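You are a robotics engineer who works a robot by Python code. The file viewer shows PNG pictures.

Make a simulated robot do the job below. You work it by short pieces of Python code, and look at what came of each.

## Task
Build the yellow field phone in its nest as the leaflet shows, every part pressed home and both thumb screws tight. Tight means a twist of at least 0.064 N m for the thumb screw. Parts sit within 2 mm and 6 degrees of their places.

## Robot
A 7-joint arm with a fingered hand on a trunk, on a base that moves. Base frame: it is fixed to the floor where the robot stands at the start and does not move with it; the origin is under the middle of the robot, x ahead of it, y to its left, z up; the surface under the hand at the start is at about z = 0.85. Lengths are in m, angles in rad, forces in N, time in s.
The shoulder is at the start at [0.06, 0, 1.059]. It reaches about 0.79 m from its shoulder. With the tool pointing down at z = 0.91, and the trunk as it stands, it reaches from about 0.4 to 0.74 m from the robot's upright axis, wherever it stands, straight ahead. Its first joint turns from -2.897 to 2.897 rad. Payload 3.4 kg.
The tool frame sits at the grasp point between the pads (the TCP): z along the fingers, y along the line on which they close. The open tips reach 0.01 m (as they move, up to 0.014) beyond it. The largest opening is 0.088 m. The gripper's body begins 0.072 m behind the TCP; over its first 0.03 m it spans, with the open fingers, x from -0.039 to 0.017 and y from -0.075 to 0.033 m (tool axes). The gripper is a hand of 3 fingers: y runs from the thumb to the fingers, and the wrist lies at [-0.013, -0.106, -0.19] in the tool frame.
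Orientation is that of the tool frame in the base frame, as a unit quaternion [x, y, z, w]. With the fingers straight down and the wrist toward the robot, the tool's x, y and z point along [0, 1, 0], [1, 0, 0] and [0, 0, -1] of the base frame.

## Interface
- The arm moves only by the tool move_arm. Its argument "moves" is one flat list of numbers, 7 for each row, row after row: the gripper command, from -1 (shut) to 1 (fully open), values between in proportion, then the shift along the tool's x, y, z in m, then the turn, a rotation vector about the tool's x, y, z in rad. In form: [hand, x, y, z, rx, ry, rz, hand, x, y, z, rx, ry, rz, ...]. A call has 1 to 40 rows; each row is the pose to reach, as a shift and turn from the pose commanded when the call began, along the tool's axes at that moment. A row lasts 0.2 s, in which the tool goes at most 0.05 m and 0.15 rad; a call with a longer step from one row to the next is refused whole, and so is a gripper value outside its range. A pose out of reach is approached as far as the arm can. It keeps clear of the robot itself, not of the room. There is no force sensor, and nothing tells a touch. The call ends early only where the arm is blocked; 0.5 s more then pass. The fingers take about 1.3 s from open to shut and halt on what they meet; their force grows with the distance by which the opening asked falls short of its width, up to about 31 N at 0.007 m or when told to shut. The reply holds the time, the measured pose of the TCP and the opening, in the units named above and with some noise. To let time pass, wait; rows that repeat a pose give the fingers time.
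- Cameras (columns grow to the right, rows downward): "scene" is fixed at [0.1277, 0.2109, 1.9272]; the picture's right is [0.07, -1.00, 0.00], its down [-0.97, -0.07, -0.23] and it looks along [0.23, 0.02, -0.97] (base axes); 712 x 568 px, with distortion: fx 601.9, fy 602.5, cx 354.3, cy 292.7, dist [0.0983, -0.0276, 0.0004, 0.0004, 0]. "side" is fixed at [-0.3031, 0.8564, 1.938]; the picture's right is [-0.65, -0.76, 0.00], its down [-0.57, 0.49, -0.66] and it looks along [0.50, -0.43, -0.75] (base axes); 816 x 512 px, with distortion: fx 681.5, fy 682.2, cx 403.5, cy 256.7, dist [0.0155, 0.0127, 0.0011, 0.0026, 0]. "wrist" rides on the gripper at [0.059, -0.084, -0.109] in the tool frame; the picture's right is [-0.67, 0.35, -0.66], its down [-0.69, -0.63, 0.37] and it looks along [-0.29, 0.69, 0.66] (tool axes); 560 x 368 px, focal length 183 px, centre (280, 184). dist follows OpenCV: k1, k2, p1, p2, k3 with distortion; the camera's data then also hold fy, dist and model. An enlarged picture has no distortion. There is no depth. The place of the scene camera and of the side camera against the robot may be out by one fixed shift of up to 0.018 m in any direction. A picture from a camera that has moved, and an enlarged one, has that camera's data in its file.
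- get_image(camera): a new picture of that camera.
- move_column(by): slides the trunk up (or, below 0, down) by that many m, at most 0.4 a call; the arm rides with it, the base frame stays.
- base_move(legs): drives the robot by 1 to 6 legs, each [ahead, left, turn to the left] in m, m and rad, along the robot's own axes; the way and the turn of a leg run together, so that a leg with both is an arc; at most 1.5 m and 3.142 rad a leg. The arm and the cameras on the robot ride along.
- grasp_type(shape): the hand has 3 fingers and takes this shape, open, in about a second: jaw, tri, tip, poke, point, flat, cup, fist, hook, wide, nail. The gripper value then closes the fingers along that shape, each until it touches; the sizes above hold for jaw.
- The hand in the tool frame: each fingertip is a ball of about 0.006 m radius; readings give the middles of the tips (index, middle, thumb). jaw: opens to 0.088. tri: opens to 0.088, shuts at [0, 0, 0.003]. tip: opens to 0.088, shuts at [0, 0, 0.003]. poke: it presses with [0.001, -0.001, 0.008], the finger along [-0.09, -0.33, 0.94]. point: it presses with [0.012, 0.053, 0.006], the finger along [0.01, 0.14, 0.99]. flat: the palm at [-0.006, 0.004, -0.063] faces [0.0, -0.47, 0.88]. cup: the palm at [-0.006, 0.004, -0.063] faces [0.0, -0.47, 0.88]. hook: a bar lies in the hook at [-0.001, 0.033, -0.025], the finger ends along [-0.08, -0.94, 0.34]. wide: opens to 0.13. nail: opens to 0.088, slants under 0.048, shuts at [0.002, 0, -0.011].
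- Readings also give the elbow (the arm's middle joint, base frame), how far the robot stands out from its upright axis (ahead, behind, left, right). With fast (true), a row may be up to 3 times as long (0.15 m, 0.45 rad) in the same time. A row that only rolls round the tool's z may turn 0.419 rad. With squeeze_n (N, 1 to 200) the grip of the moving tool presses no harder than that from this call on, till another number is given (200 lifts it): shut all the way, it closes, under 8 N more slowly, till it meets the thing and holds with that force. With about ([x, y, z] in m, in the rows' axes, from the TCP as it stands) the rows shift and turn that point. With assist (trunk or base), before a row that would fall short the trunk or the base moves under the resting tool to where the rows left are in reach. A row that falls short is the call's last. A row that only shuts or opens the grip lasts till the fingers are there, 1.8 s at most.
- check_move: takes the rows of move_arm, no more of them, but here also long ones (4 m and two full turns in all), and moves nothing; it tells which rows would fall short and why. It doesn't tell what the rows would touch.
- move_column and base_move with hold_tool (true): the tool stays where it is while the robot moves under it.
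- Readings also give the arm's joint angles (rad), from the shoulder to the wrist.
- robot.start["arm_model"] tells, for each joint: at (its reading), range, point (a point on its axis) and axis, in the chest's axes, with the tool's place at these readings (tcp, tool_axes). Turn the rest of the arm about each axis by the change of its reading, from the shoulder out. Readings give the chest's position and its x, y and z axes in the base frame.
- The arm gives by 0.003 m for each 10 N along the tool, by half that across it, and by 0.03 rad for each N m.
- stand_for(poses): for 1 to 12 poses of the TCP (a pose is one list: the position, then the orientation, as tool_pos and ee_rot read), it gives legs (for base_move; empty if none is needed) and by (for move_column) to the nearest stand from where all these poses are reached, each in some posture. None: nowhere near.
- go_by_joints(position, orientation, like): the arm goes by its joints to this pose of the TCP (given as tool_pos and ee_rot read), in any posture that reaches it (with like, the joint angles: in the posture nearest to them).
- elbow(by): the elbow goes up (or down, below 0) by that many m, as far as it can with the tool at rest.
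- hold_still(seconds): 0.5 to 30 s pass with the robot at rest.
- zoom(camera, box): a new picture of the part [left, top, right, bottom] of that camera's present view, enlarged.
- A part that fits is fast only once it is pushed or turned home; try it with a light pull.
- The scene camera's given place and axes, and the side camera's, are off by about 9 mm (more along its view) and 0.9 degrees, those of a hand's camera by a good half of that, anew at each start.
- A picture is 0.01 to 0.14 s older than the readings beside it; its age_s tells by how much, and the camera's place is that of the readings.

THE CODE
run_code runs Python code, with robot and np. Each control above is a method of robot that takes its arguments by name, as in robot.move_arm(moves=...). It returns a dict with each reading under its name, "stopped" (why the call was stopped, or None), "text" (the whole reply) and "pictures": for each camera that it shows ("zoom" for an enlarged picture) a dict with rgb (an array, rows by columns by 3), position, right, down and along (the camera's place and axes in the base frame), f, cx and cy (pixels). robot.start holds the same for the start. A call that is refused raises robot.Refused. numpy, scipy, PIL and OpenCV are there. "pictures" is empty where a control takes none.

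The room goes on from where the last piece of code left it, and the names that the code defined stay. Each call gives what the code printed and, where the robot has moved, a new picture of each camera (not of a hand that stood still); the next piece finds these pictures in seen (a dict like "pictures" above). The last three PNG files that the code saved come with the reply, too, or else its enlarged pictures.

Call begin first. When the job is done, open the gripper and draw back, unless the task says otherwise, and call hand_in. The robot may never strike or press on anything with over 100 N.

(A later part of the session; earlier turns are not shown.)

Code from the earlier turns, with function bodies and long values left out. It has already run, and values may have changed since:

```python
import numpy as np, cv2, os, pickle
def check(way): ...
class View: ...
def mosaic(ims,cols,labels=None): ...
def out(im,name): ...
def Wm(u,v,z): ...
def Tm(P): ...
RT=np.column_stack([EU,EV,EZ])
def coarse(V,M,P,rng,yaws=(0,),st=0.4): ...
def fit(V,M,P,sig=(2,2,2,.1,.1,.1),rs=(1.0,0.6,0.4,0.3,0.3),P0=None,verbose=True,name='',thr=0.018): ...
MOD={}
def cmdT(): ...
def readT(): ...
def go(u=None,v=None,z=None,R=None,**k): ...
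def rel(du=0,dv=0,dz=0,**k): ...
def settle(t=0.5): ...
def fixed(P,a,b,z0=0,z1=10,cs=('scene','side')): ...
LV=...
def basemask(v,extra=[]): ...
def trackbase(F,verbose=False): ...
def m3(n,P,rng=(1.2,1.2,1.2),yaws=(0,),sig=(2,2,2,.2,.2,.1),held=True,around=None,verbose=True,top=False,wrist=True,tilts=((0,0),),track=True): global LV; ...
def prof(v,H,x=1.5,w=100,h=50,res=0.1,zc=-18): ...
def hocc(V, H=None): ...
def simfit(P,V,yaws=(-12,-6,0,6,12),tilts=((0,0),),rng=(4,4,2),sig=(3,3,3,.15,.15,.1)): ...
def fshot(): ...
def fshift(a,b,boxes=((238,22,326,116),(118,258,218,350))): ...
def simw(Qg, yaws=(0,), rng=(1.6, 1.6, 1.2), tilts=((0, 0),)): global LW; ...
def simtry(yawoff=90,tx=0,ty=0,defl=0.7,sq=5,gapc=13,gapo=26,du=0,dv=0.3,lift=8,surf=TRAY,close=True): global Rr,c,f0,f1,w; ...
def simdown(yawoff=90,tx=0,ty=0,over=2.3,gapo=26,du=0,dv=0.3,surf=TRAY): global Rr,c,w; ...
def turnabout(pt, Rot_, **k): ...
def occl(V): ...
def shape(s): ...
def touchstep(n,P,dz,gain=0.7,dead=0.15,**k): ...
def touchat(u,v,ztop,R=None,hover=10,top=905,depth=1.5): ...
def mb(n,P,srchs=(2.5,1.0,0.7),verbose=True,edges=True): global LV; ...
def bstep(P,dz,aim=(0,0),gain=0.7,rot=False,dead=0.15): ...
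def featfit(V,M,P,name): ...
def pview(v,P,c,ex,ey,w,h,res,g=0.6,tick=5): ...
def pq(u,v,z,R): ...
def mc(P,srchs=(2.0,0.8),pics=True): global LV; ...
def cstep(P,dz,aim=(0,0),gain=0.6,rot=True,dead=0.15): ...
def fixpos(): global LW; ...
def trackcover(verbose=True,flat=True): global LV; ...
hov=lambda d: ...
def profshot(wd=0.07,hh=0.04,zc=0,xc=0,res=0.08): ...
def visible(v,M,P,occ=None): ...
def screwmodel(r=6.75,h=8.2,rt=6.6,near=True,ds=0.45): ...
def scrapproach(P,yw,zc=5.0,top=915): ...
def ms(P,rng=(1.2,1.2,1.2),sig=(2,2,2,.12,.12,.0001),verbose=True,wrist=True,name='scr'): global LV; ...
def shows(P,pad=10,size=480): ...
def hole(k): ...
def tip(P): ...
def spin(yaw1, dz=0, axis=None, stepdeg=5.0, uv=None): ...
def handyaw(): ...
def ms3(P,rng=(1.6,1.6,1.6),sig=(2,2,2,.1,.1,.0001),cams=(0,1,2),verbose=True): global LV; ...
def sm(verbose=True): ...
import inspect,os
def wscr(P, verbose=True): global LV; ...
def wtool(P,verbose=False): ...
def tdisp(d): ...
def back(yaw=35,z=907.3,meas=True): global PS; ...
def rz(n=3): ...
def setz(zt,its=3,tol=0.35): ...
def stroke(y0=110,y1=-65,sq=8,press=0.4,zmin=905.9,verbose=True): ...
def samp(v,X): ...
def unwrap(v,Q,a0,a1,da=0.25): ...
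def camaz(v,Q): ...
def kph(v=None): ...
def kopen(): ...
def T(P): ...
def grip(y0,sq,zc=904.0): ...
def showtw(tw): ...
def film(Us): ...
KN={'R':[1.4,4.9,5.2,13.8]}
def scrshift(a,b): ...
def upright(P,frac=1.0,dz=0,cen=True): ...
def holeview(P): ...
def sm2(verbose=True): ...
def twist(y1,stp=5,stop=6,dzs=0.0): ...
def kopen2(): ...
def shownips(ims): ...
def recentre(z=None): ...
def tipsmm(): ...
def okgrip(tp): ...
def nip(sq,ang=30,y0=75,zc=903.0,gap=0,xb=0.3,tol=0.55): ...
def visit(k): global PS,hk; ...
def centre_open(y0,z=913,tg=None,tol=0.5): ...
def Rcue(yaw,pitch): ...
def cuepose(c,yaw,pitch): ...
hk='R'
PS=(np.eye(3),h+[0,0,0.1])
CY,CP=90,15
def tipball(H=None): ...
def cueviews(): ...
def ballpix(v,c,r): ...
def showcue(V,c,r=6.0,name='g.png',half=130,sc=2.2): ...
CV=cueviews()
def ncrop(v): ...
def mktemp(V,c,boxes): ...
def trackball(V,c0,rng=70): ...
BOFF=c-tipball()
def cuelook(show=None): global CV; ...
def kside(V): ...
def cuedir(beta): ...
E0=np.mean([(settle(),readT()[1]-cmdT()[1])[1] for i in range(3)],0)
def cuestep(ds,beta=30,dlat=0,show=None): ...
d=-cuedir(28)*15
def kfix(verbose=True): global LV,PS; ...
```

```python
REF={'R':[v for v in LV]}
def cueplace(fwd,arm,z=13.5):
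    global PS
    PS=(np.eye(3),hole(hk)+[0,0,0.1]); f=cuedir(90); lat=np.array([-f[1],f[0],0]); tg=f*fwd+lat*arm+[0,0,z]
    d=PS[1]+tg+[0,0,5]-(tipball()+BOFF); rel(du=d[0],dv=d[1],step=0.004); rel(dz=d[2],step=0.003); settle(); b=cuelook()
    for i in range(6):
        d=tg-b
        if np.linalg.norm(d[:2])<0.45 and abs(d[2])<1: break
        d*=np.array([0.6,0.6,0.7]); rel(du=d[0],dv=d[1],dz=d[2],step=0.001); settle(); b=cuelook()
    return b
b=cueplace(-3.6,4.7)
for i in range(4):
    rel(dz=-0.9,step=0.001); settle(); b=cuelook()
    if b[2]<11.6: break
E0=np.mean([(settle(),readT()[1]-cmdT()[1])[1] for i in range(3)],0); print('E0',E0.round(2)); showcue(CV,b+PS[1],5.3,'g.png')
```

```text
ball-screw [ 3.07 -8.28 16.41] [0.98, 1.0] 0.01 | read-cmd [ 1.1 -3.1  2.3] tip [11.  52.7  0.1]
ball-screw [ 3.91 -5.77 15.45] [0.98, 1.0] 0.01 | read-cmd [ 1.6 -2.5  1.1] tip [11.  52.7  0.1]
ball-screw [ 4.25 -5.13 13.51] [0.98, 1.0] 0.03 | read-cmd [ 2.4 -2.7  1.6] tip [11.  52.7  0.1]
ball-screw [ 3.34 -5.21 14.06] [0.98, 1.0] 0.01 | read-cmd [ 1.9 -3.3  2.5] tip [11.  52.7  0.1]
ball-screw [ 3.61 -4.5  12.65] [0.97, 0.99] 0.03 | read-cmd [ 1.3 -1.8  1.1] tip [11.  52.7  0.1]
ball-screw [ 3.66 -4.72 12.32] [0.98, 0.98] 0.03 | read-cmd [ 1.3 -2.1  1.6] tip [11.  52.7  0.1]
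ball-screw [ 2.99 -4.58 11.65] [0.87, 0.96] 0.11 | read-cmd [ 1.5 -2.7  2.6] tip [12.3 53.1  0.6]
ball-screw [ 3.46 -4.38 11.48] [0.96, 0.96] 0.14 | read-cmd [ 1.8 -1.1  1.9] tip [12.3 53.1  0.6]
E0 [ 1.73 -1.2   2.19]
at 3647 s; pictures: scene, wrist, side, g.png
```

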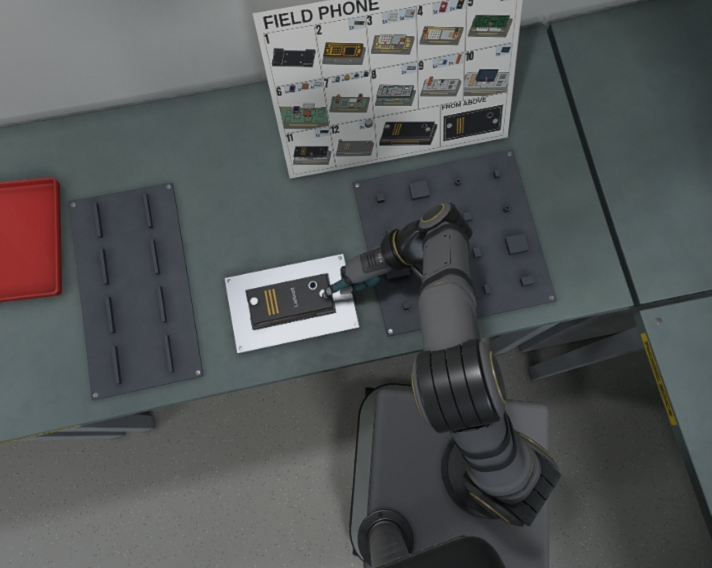

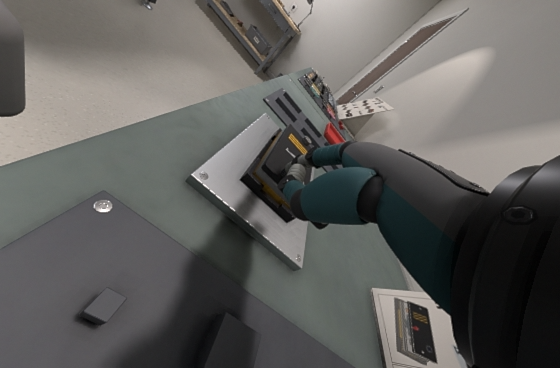

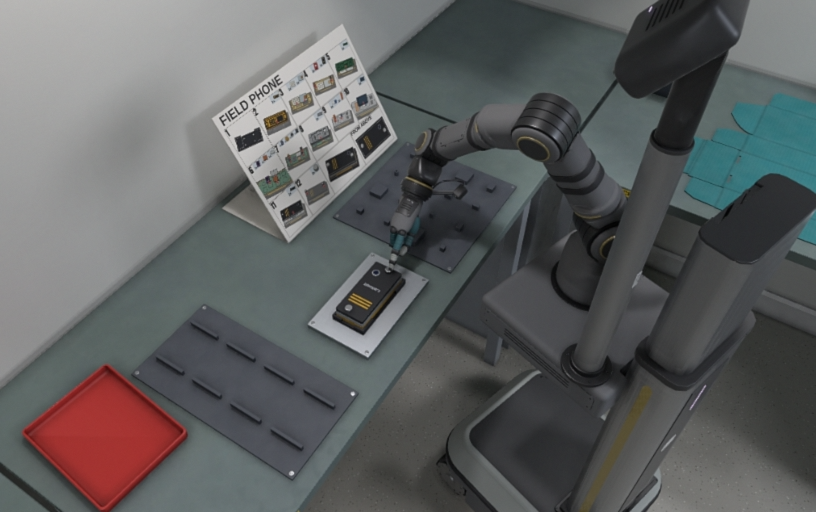

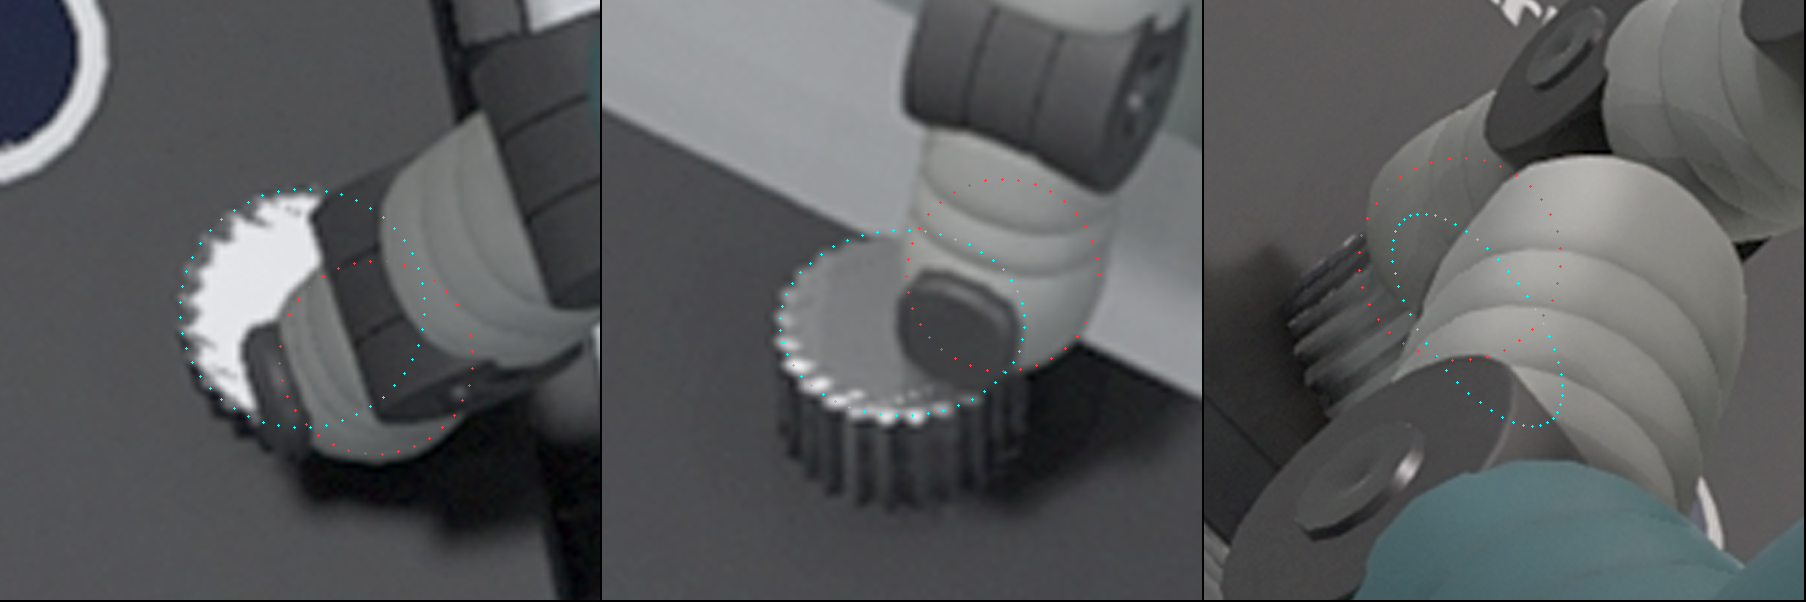

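```python
E0=np.array([0.6,-1.8,1.5]); SEQ=[]; TRAV=np.zeros(3); C0=cmdT()[1].copy()
for i in range(8):
    b,Fz=cuestep(2.0,beta=26,dlat=0.08); SEQ.append(CV)
    if Fz>31 or -b[1]>6.4 or -b[0]>3.0 or b[2]<8.5: break
print('--- forward')
for i in range(9):
    if -b[1]>6.4 or -b[0]>2.7 or b[2]<8.5 or Fz>48: break
    b,Fz=cuestep(1.0,beta=85); SEQ.append(CV)
showcue(CV,b+PS[1],5.3,'g.png')
```

```text
ball-screw [ 3.17 -4.22 10.49] [0.85, 0.95] 0.12 | read-cmd [ 1.9 -2.   3.3] tip [11.9 53.1  0. ]
     arm 4.2 fwd -3.2 | give along tool 2.0 mm = 7 N, across [ 0.2 -0.9] knurl (8.7, 2.6, -6.8)
ball-screw [ 2.35 -4.08 10.36] [0.91, 0.96] 0.11 | read-cmd [ 2.1 -1.5  3.9] tip [11.3 52.6 -1.8]
     arm 4.1 fwd -2.4 | give along tool 2.7 mm = 9 N, across [-0.3 -1. ] knurl (8.7, 2.3, -6.95)
ball-screw [ 2.13 -4.    9.95] [0.99, 0.97] 0.1 | read-cmd [ 2.6 -1.3  5.7] tip [12.7 52.9  0. ]
     arm 4.0 fwd -2.1 | give along tool 4.5 mm = 15 N, across [-0.5 -1.1] knurl (7.0, 2.3, -7.05)
ball-screw [ 0.94 -4.27 10.08] [0.82, 0.95] 0.12 | read-cmd [ 3.8 -1.6  5.9] tip [10.8 53.5  0.2]
     arm 4.3 fwd -0.9 | give along tool 5.0 mm = 17 N, across [-0.2 -2.2] knurl (5.7, 2.4, -7.3)
ball-screw [ 1.2  -4.33  9.46] [0.99, 0.97] 0.09 | read-cmd [ 3.5 -1.7  8.4] tip [11.5 53.1  0.4]
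     arm 4.3 fwd -1.2 | give along tool 7.4 mm = 25 N, across [-0.1 -1.4] knurl (6.2, 2.4, -7.25)
ball-screw [ 0.68 -4.46  9.71] [0.93, 0.96] 0.08 | read-cmd [ 3.3 -0.9  9.1] tip [11.5 53.1  0.4]
     arm 4.5 fwd -0.7 | give along tool 8.0 mm = 27 N, across [-0.9 -1.1] knurl (6.0, 2.4, -7.25)
ball-screw [ 1.02 -4.08  9.15] [0.92, 0.98] 0.06 | read-cmd [ 4.2 -1.4 10.7] tip [11.2 52.8  0.4]
     arm 4.1 fwd -1.0 | give along tool 9.8 mm = 33 N, across [-0.4 -1.6] knurl (6.0, 2.0, -7.25)
--- forward
ball-screw [ 0.04 -4.49  9.51] [0.95, 0.96] 0.1 | read-cmd [ 4.7 -2.4 11.9] tip [11.2 52.8  0.4]
     arm 4.5 fwd -0.0 | give along tool 11.0 mm = 37 N, across [ 0.6 -1.9] knurl (6.2, 2.4, -7.25)
ball-screw [-0.18 -4.56  9.69] [0.91, 0.96] 0.08 | read-cmd [ 5.3 -2.3 12.3] tip [10.1 52.6 -0.1]
     arm 4.6 fwd 0.2 | give along tool 11.5 mm = 38 N, across [ 0.5 -2.4] knurl (6.4, 2.3, -7.2)
ball-screw [-0.87 -4.3   9.04] [0.97, 0.98] 0.04 | read-cmd [ 3.2 -0.8 13.1] tip [11.  51.8  0.9]
     arm 4.3 fwd 0.9 | give along tool 11.9 mm = 40 N, across [-1.  -0.2] knurl (6.3, 1.9, -7.15)
ball-screw [-2.85 -4.39  8.96] [0.81, 0.98] 0.15 | read-cmd [ 5.5 -2.4 10.7] tip [12.4 54.   0.4]
     arm 4.4 fwd 2.9 | give along tool 10.0 mm = 33 N, across [ 0.6 -2.9] knurl (1.1, 1.1, -7.2)
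at 3660 s; pictures: scene, wrist, side, g.png
```

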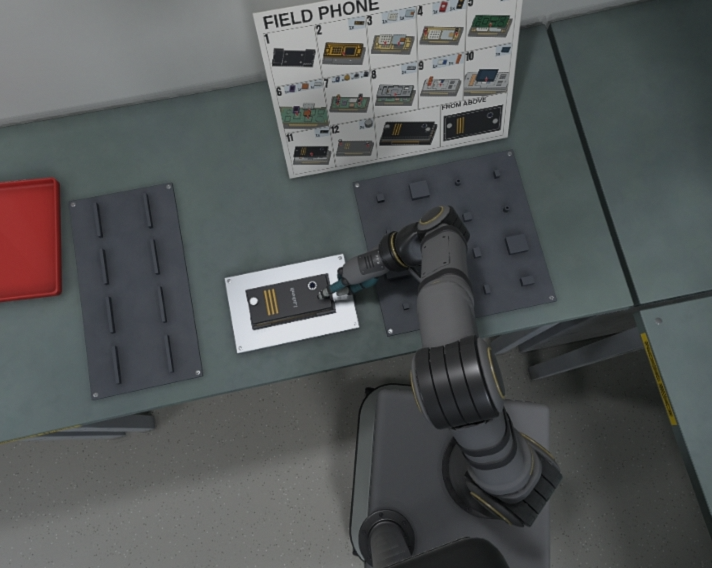

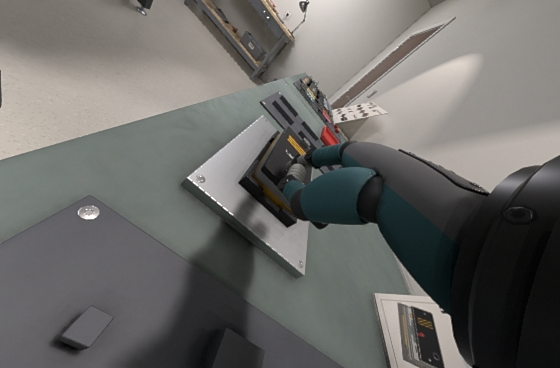

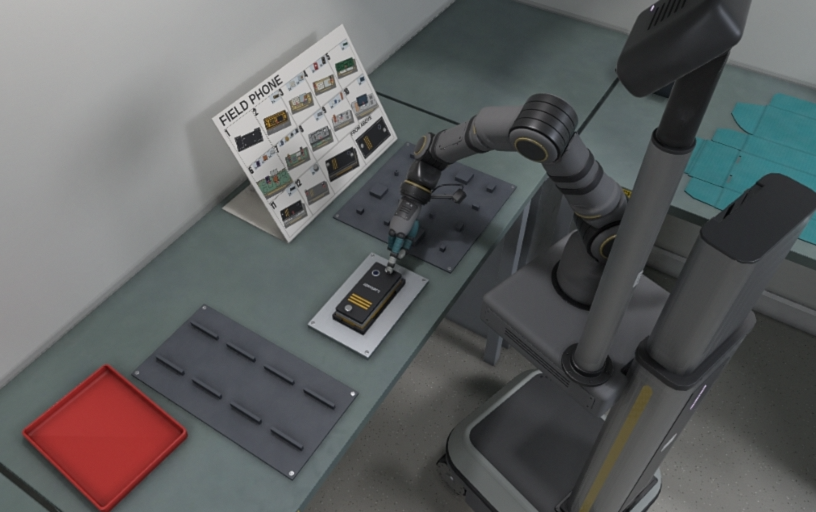

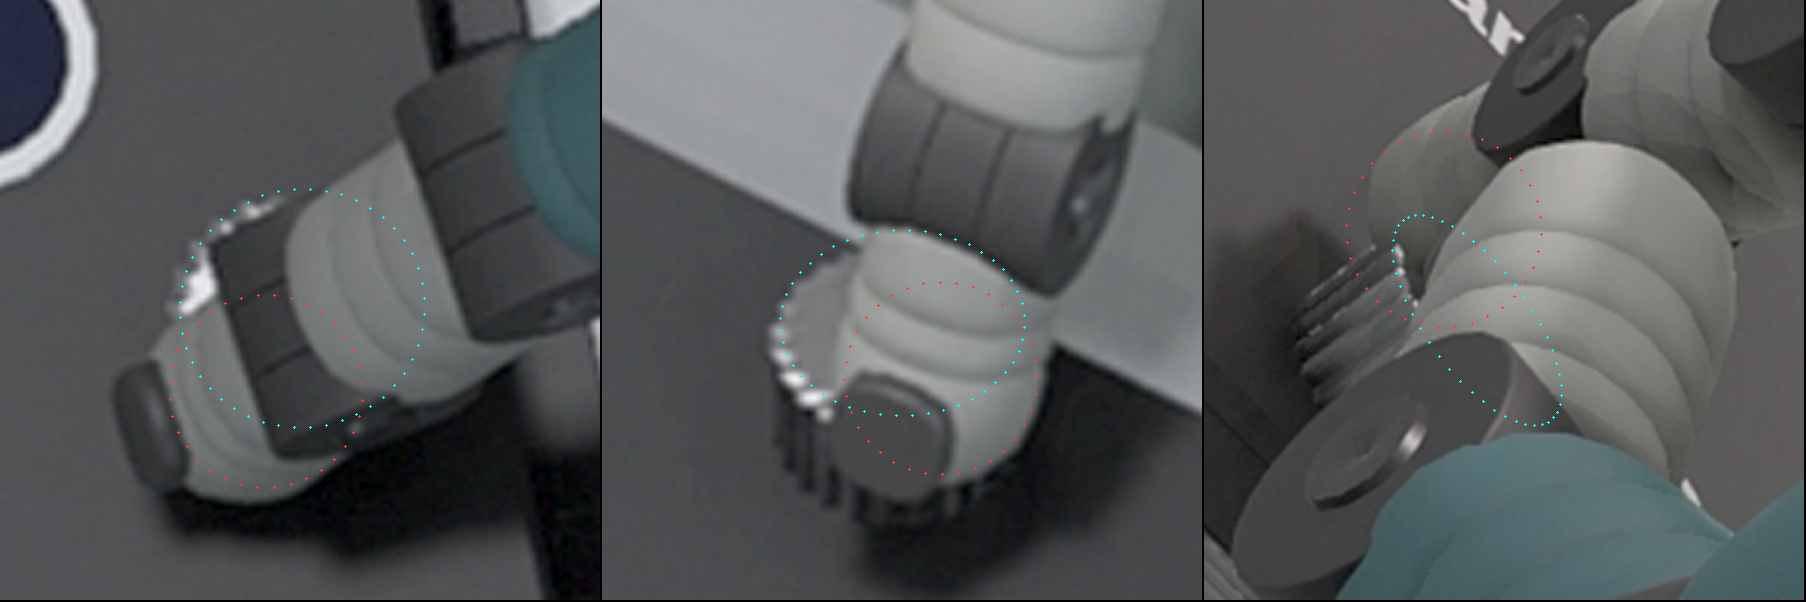

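```python
def cueback():
    d=-cuedir(30)*14; rel(du=d[0],dv=d[1],dz=d[2],step=0.0015,maxerr=25); rel(dz=25,step=0.003); d=-cuedir(90)*20; rel(du=d[0],dv=d[1],step=0.005); settle()
def topview(v,c,r=9,res=0.04,g=1.0):
    return v.plane(Wm(c[0],c[1],c[2]+8.1),RT[:,0],RT[:,1],2*r/1000,2*r/1000,res/1000)
cueback(); trackcover(); PS=(np.eye(3),hole(hk)+[0,0,0.0]); print(kfix(),kfix(False))
out(mosaic([topview(v,hole(hk)) for v in REF['R']+LV],4),'g.png')
```

```text
cover (-0.24 0.26 887.91 | -0.10 0.07 yaw 0.11) ['scene 11/11 0.02', 'side 11/11 0.02'] sd [0.03 0.03 0.05] [0.15 0.1  0.04]
scr (58.93 -5.34 894.61 | -0.39 -0.20 yaw 0.00) ['scene 33/164 0.23', 'side 113/166 0.10'] sd [0.07 0.07 0.11]
[(11.7, 5.0), (12.6, 3.3)] [(11.7, 6.5), (13.0, 2.4)]
at 3667 s; pictures: scene, wrist, side, g.png
```

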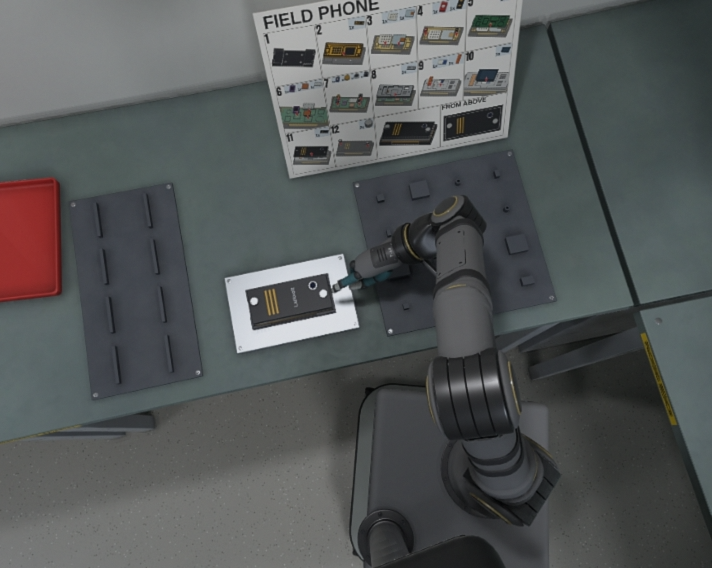

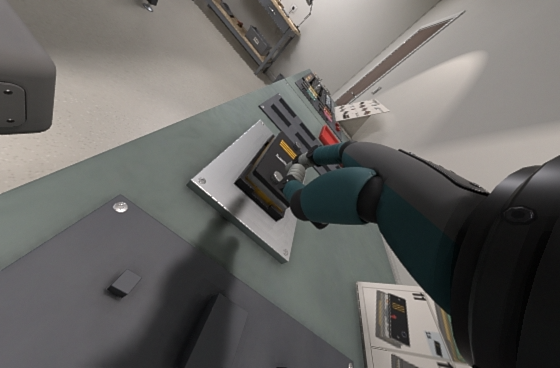

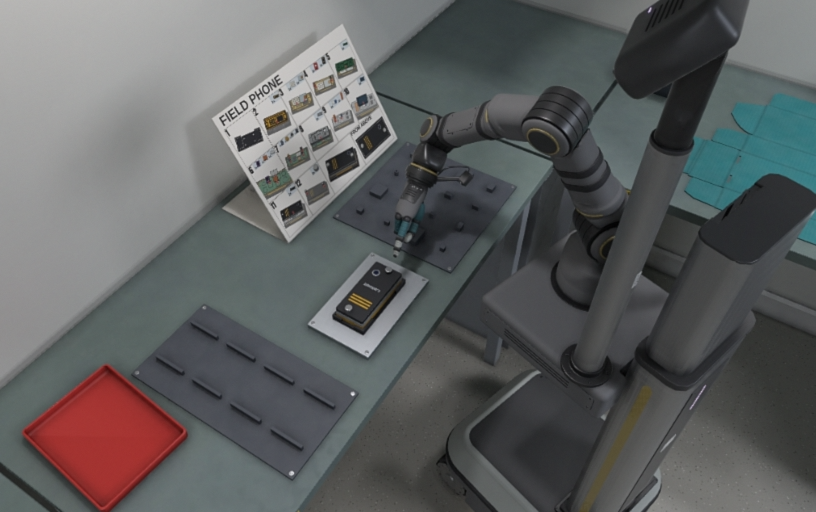

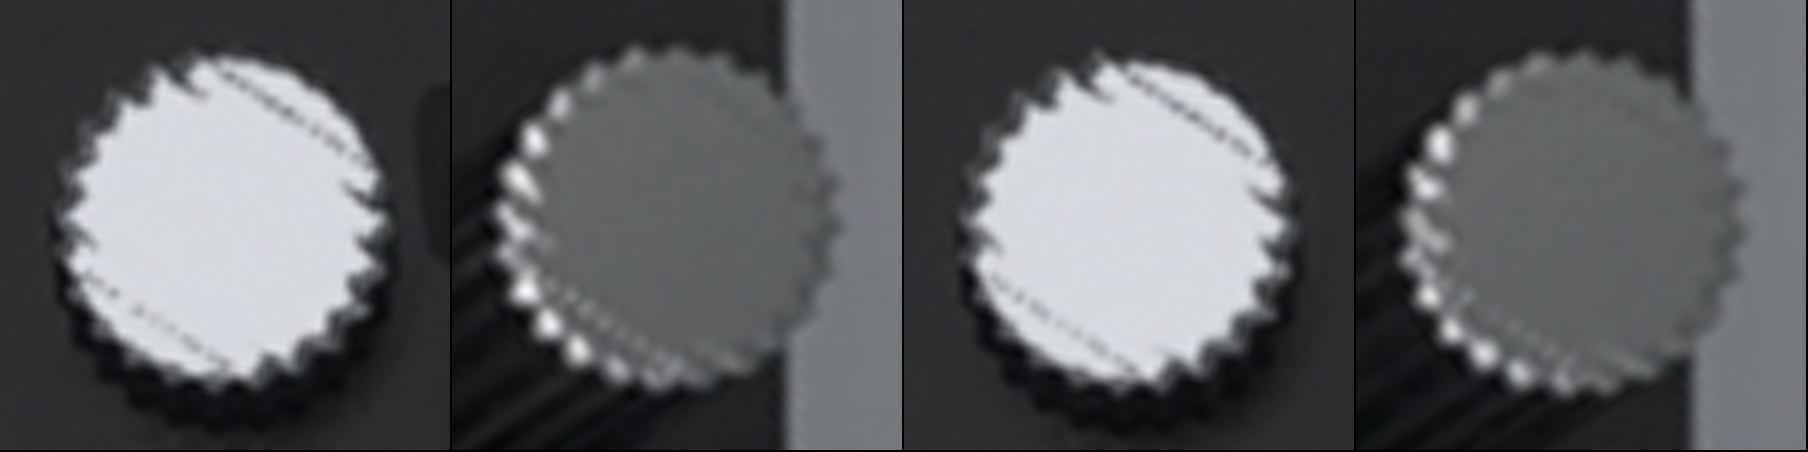

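```python
def cuetest(fwd=-3.2,arm=5.5,Fload=31,fmax=2.4):
    global E0
    b=cueplace(fwd,arm); f=cuedir(90); lat=np.array([-f[1],f[0],0]); es=[readT()[1]-cmdT()[1]]
    for i in range(4):
        if b[2]<11.9: break
        rel(dz=-0.8,step=0.001); settle(); b=cuelook(); es.append(readT()[1]-cmdT()[1])
    E0=np.mean(es[:-1] if len(es)>1 else es,0)+f*0.8; print('E0',E0.round(1))
    for i in range(8):
        b,Fz=cuestep(2.0,beta=24,dlat=0.05)
        if Fz>Fload or b@lat>6.7 or b@f>fmax or b[2]<8.3: break
    print('--- forward')
    for i in range(9):
        if b@lat>6.7 or b@f>fmax or b[2]<8.3 or Fz>48: break
        b,Fz=cuestep(0.9,beta=85)
    showcue(CV,b+PS[1],5.3,'g.png'); cueback(); trackcover()
def knurlcheck(name='h.png'):
    global PS
    PS=(np.eye(3),hole(hk)); print(kfix(),kfix(False)); out(mosaic([topview(v,hole(hk)) for v in REF[hk]+LV],4),name)
cuetest(); knurlcheck()
```

```text
ball-screw [ 2.95 -4.81 16.5 ] [0.69, 0.99] 0.08 | read-cmd [ 1.2 -2.6  2.7] tip [12.1 51.8  0.2]
ball-screw [ 2.98 -5.14 15.08] [0.73, 0.99] 0.06 | read-cmd [ 0.8 -2.3  1.7] tip [12.1 51.8  0.2]
ball-screw [ 3.   -5.7  14.25] [0.77, 0.99] 0.05 | read-cmd [ 2.1 -1.5  2.5] tip [12.1 51.8  0.2]
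ball-screw [ 3.39 -5.49 13.4 ] [0.75, 0.99] 0.03 | read-cmd [ 2.5 -1.3  2.6] tip [12.1 51.8  0.2]
ball-screw [ 3.69 -5.35 12.74] [0.74, 0.98] 0.08 | read-cmd [ 2.4 -2.   2.1] tip [12.1 51.8  0.2]
ball-screw [ 3.14 -5.13 12.12] [0.77, 0.95] 0.09 | read-cmd [ 0.7 -1.   3.4] tip [12.1 51.8  0.2]
ball-screw [ 2.27 -6.01 11.75] [0.94, 0.96] 0.09 | read-cmd [ 2.5 -1.7  1.9] tip [11.5 54.2 -0.8]
E0 [ 1.1 -1.4  2.6]
ball-screw [ 1.82 -6.06 11.48] [0.77, 0.96] 0.05 | read-cmd [ 1.4 -3.2  3.7] tip [11.7 52.6 -1.2]
     arm 6.1 fwd -1.8 | give along tool 1.1 mm = 4 N, across [ 1.7 -0. ] knurl (9.5, 2.2, -6.8)
ball-screw [ 1.92 -5.66 10.33] [0.97, 0.97] 0.1 | read-cmd [ 2.2 -3.1  5.1] tip [11.1 52.6  0.2]
     arm 5.7 fwd -1.9 | give along tool 2.7 mm = 9 N, across [ 1.7 -0.5] knurl (8.7, 2.4, -6.8)
ball-screw [ 1.18 -5.93  9.97] [0.93, 0.96] 0.1 | read-cmd [ 2.6 -1.9  5.7] tip [12.5 52.9 -0.4]
     arm 5.9 fwd -1.2 | give along tool 3.4 mm = 11 N, across [ 0.5 -0.8] knurl (7.8, 2.4, -6.85)
ball-screw [ 0.48 -6.06  9.89] [0.93, 0.96] 0.1 | read-cmd [ 2.3 -1.1  6.8] tip [12.5 52.9 -0.4]
     arm 6.1 fwd -0.5 | give along tool 4.3 mm = 14 N, across [-0.3 -0.3] knurl (6.7, 2.3, -7.05)
ball-screw [ 1.01 -5.6   9.52] [0.87, 0.98] 0.06 | read-cmd [ 3.5 -2.   8. ] tip [11.  53.2 -0.2]
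     arm 5.6 fwd -1.0 | give along tool 5.8 mm = 19 N, across [ 0.6 -1.3] knurl (5.7, 2.2, -7.25)
ball-screw [-0.3  -5.9   9.46] [0.97, 0.97] 0.1 | read-cmd [ 4.  -2.5  9.1] tip [11.3 53.7 -1.2]
     arm 5.9 fwd 0.3 | give along tool 7.0 mm = 23 N, across [ 1.1 -1.5] knurl (5.2, 2.0, -7.3)
ball-screw [-0.18 -6.01  9.07] [0.98, 0.98] 0.1 | read-cmd [ 2.9 -2.5 11.4] tip [11.  52.6  0.3]
     arm 6.0 fwd 0.2 | give along tool 9.0 mm = 30 N, across [1.1 0.1] knurl (5.3, 2.6, -7.15)
ball-screw [-0.8  -6.06  9.04] [0.98, 0.97] 0.08 | read-cmd [ 6.1 -1.6 11.4] tip [11.8 54.7 -0.9]
     arm 6.1 fwd 0.8 | give along tool 9.6 mm = 32 N, across [ 0.2 -3. ] knurl (5.3, 2.4, -7.1)
--- forward
ball-screw [-0.73 -6.    8.86] [0.99, 0.98] 0.06 | read-cmd [ 4.4 -1.1 10.9] tip [10.7 53.7  0.4]
     arm 6.0 fwd 0.7 | give along tool 8.8 mm = 29 N, across [-0.3 -1.5] knurl (5.3, 2.5, -7.1)
ball-screw [-1.14 -5.91  8.51] [0.67, 0.94] 0.1 | read-cmd [ 3.2 -2.4 12.7] tip [11.1 51.1 -0.5]
     arm 5.9 fwd 1.1 | give along tool 10.3 mm = 34 N, across [1. 0.] knurl (5.3, 2.6, -7.15)
ball-screw [-1.19 -5.81  8.62] [0.96, 0.97] 0.04 | read-cmd [ 5.3 -2.2 13.3] tip [11.3 51.6  0.8]
     arm 5.8 fwd 1.2 | give along tool 11.3 mm = 38 N, across [ 0.8 -1.9] knurl (5.6, 2.0, -7.15)
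ball-screw [ -5.63 -10.05   3.21] [0.87, 0.68] 0.16 | read-cmd [ 1.6 -3.6  7.4] tip [13.9 52.3 -0.2]
     arm 10.1 fwd 5.6 | give along tool 4.8 mm = 16 N, across [2.1 0.5] knurl (10.4, 0.9, -7.5)
cover (-0.38 0.56 887.91 | -0.09 0.07 yaw 0.06) ['scene 11/11 0.02', 'side 11/11 0.02'] sd [0.03 0.03 0.05] [0.15 0.1  0.04]
scr (58.74 -5.14 894.66 | -0.36 -0.25 yaw 0.00) ['scene 35/164 0.27', 'side 108/166 0.10'] sd [0.07 0.07 0.12]
[(11.6, 5.9), (12.1, 4.3)] [(12.4, 2.7), (11.9, 5.2)]
at 3700 s; pictures: scene, wrist, side, g.png, h.png
```

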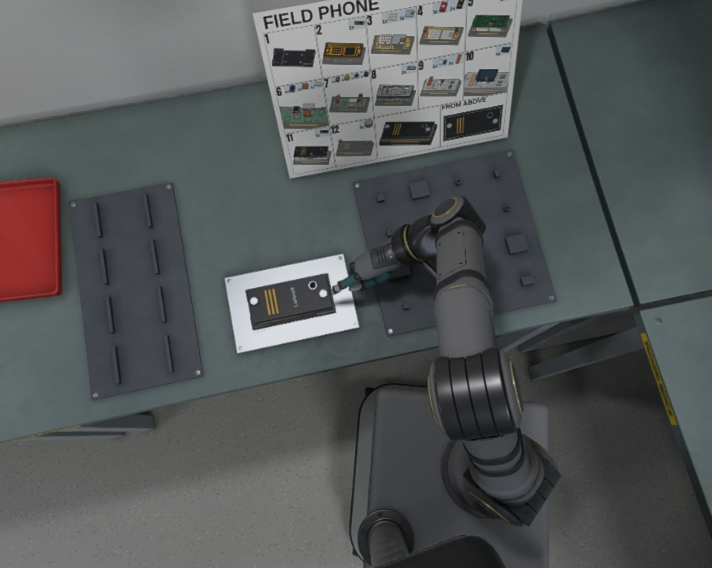

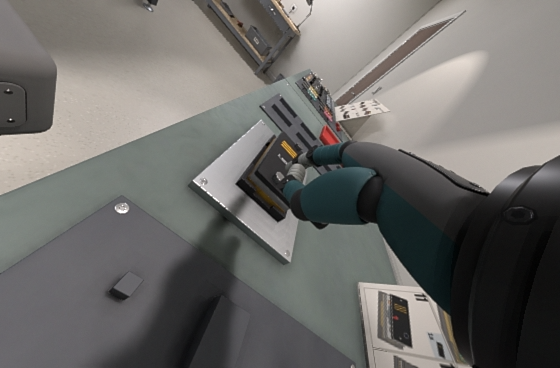

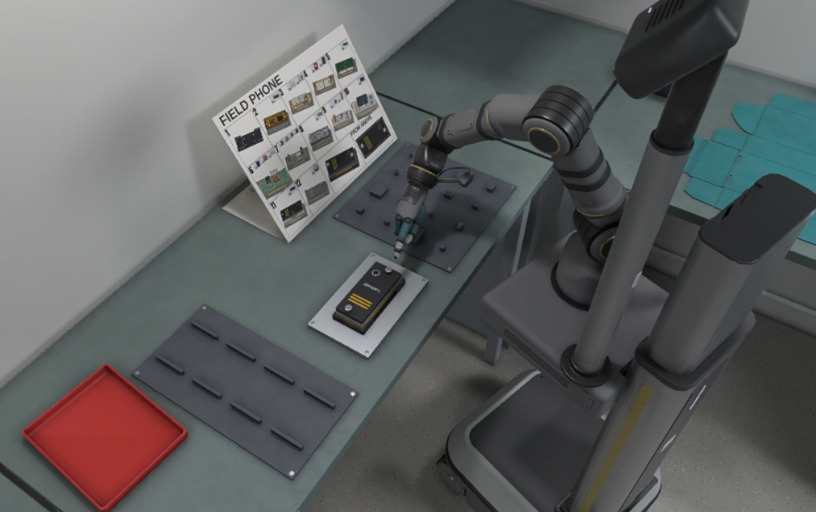

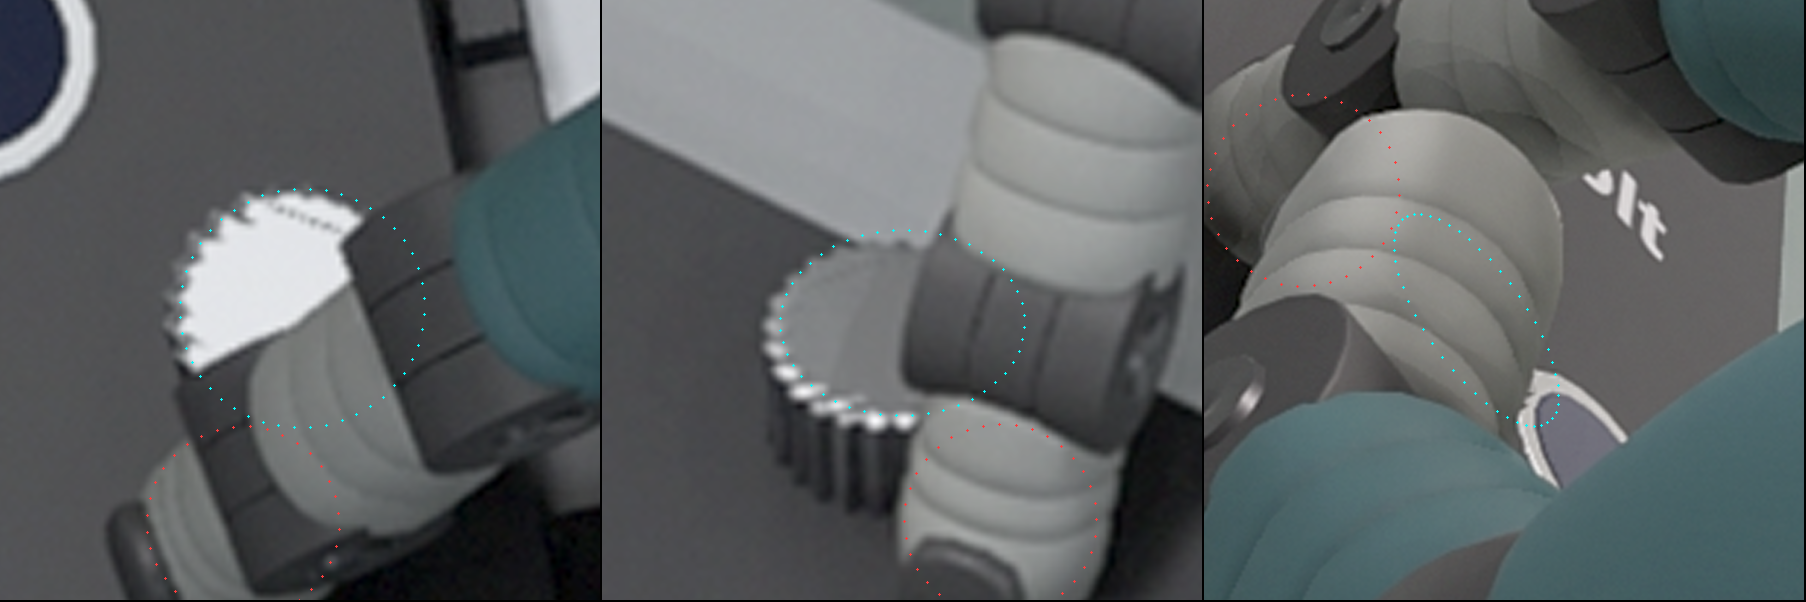

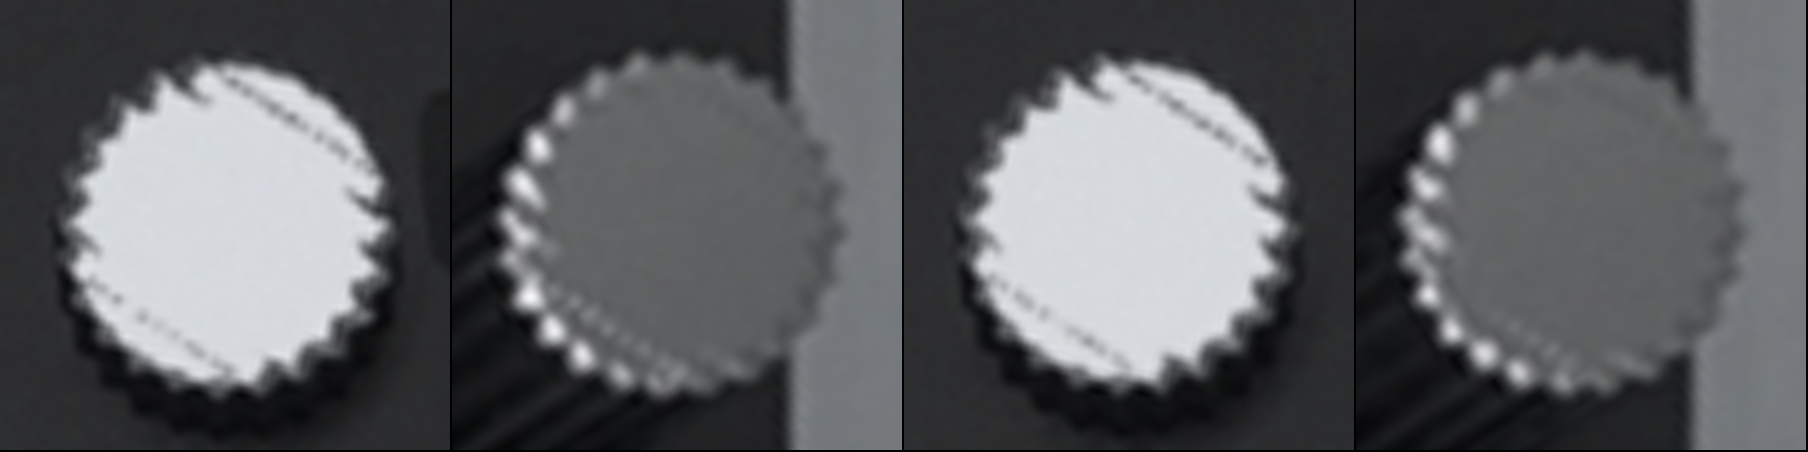

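```python
import glob,json
from PIL import Image
fs=sorted(glob.glob('/workdir/pics/*')+glob.glob('/workdir/runs/start0/*')+glob.glob('/workdir/runs/start0/*/*'))
print(len(fs),fs[:3],fs[-6:])
z=[f for f in fs if f.endswith('_zoom.png')]; print(len(z))
if z: print(z[-1],Image.open(z[-1]).info)
```

```text
7071 ['/workdir/runs/start0/a.png', '/workdir/runs/start0/b.png', '/workdir/runs/start0/c.png'] ['/workdir/runs/start0/pics/995_zoom.png', '/workdir/runs/start0/pics/998_zoom.json', '/workdir/runs/start0/pics/998_zoom.png', '/workdir/runs/start0/pics/999_zoom.json', '/workdir/runs/start0/pics/999_zoom.png', '/workdir/runs/start0/printed.txt']
2667
/workdir/runs/start0/pics/999_zoom.png {}
at 3700 s; pictures: none, as the robot has not moved
```

```python
js=sorted([(int(os.path.basename(f).split('_')[0]),f) for f in fs if f.endswith('_zoom.json')])
print(js[-1],open(js[-1][1]).read())
hL=Wm(*hole('L')); cand=[]
for n_,f in js:
    if n_<5100: continue
    j=json.load(open(f)); p=np.array(j['position']); d=Tm(p)-hole('L')
    if np.linalg.norm(d)<200 and abs(np.degrees(np.arctan2(d[1],d[0]))+89)<3 and 112<d[2]<132: cand.append((n_,round(j['f']),round(j['cx']),round(d[2])))
print(len(cand),[c for c in cand if c[1]>1000][-60:])
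```

```text
(6815, '/workdir/runs/start0/pics/6815_zoom.json') {"position": [-0.3031, 0.8564, 1.938], "right": [-0.6534, -0.757, 0.0], "down": [-0.5662, 0.4888, -0.6637], "along": [0.5024, -0.4337, -0.748], "f": 4044.5, "cx": 494.3, "cy": 170.2, "age_s": 0.078}
103 [(5357, 1084, 179, 116), (5364, 1084, 179, 117), (5371, 1084, 179, 117), (5378, 1084, 179, 117), (5385, 1084, 179, 117), (5392, 1084, 179, 117), (5399, 1084, 179, 117), (5407, 1084, 179, 116), (5414, 1084, 179, 117), (5421, 1084, 179, 114), (5442, 1084, 179, 122), (5476, 1084, 179, 122), (5506, 1084, 179, 123), (5544, 1084, 179, 123), (5586, 1084, 179, 123), (5624, 1084, 179, 123), (5662, 1084, 179, 123), (5703, 1084, 179, 122), (5706, 1084, 179, 122), (5767, 1084, 179, 120), (5837, 1084, 179, 122), (5840, 1084, 179, 122), (5842, 1084, 179, 122), (5843, 1084, 179, 122), (5865, 1084, 179, 123), (5866, 1084, 179, 123), (5888, 1084, 179, 122), (5889, 1084, 179, 122), (5911, 1084, 179, 123), (5912, 1084, 179, 123), (5934, 1084, 179, 122), (5935, 1084, 179, 122), (5955, 1084, 179, 123), (5956, 1084, 179, 123), (5978, 1084, 179, 124), (5979, 1084, 179, 124), (6001, 1084, 179, 122), (6002, 1084, 179, 122), (6021, 1084, 179, 121), (6022, 1084, 179, 121), (6045, 1084, 179, 122), (6046, 1084, 179, 122), (6068, 1084, 179, 122), (6069, 1084, 179, 122), (6101, 1084, 179, 123), (6102, 1084, 179, 123), (6134, 1084, 179, 123), (6135, 1084, 179, 123), (6171, 1084, 179, 122), (6172, 1084, 179, 122), (6207, 1084, 179, 126), (6208, 1084, 179, 126), (6252, 1084, 179, 129), (6256, 1084, 179, 123), (6259, 1084, 179, 123), (6260, 1084, 179, 123), (6307, 1084, 179, 124), (6308, 1084, 179, 124), (6354, 1084, 179, 123), (6355, 1084, 179, 123)]
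at 3700 s; pictures: none, as the robot has not moved
```

```python
def loadv(n_):
    j=json.load(open('/workdir/runs/start0/pics/%d_zoom.json'%n_)); j['rgb']=np.array(Image.open('/workdir/runs/start0/pics/%d_zoom.png'%n_).convert('RGB')); return View('wrist',j)
PL=(np.eye(3),hole('L')); ims=[]; lab=[]
for n_ in (5843,5935,5979,6002,6135,6172,6260,6308,6355):
    v=loadv(n_); v.occ=None
    try:
        Q=fit([v],MOD['scr'],coarse([v],MOD['scr'],PL,(3,3,0.4)),sig=(2,2,.3,.02,.02,.0001),name='w',verbose=False)
    except Exception as e: print(n_,e); Q=PL
    im=topview(v,Q[1],r=8,res=0.04).astype(np.float32).mean(2); hp=im-cv2.GaussianBlur(im,(0,0),14); hp=cv2.GaussianBlur(hp,(0,0),1.5)
    ims.append(np.repeat(np.clip(128+hp*9,0,255).astype(np.uint8)[...,None],3,2)); lab.append(str(n_))
out(mosaic(ims,4,lab),'g.png')
```

```text
5843 'NoneType' object is not iterable
5935 'NoneType' object is not iterable
5979 'NoneType' object is not iterable
6002 'NoneType' object is not iterable
6135 'NoneType' object is not iterable
6172 'NoneType' object is not iterable
6260 'NoneType' object is not iterable
6308 'NoneType' object is not iterable
6355 'NoneType' object is not iterable
at 3700 s; pictures: g.png
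```

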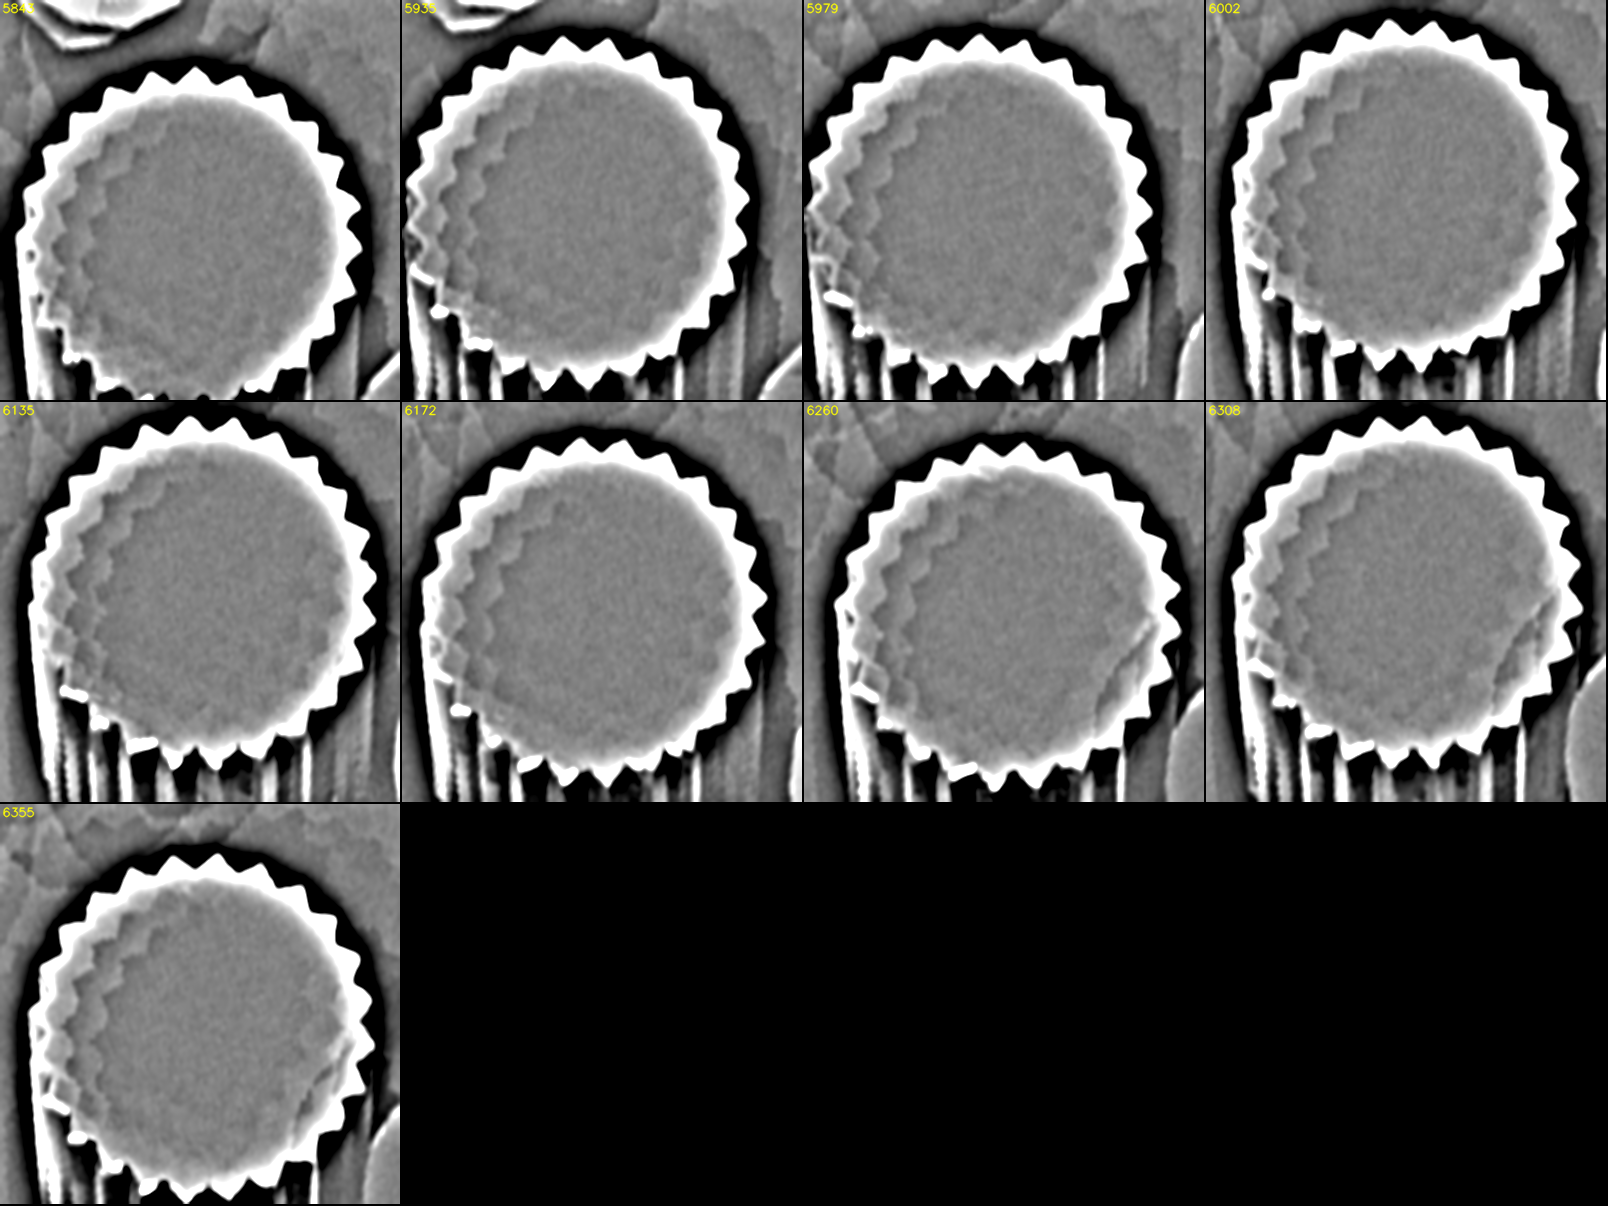

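```python
hk='L'; PS=(np.eye(3),hole(hk)); go(z=965,step=0.01); settle(); print(kfix(),kfix(False),KN['L'][-3:]); REF['L']=list(LV); PS=(np.eye(3),hole(hk)+[0,0,0.1])
CY,CP=-15,12; f=cuedir(90); lat=np.array([-f[1],f[0],0]); tg=hole(hk)+f*-3+lat*5
t,R=cuepose(tg+[0,0,70],CY,CP); t2,_=cuepose(tg+[0,0,0],CY,CP); tm,Rm=cuepose(hole('L')*[0.5,1,1]+[0,30,90],40,6)
print(check([(Wm(*tm),Rm),(Wm(*t),R),(Wm(*t2),R)]))
out(mosaic([topview(v,hole(hk)) for v in REF['L']],4),'h.png')
```

```text
scr (-60.71 6.68 894.81 | -0.13 0.29 yaw -0.00) ['scene 51/166 0.18', 'side 99/167 0.11'] sd [0.06 0.07 0.1 ]
[(10.0, 7.9), (10.0, 12.9)] [(10.0, 8.5), (10.1, 12.5)] [9.8, 9.1, 9.4]
every row is in reach
fingertips at the last pose, as now bent (base frame): [[0.345, 0.412, 0.897], [0.278, 0.39, 0.931], [0.314, 0.414, 0.914]]
at 3702 s; pictures: scene, wrist, side, h.png
```

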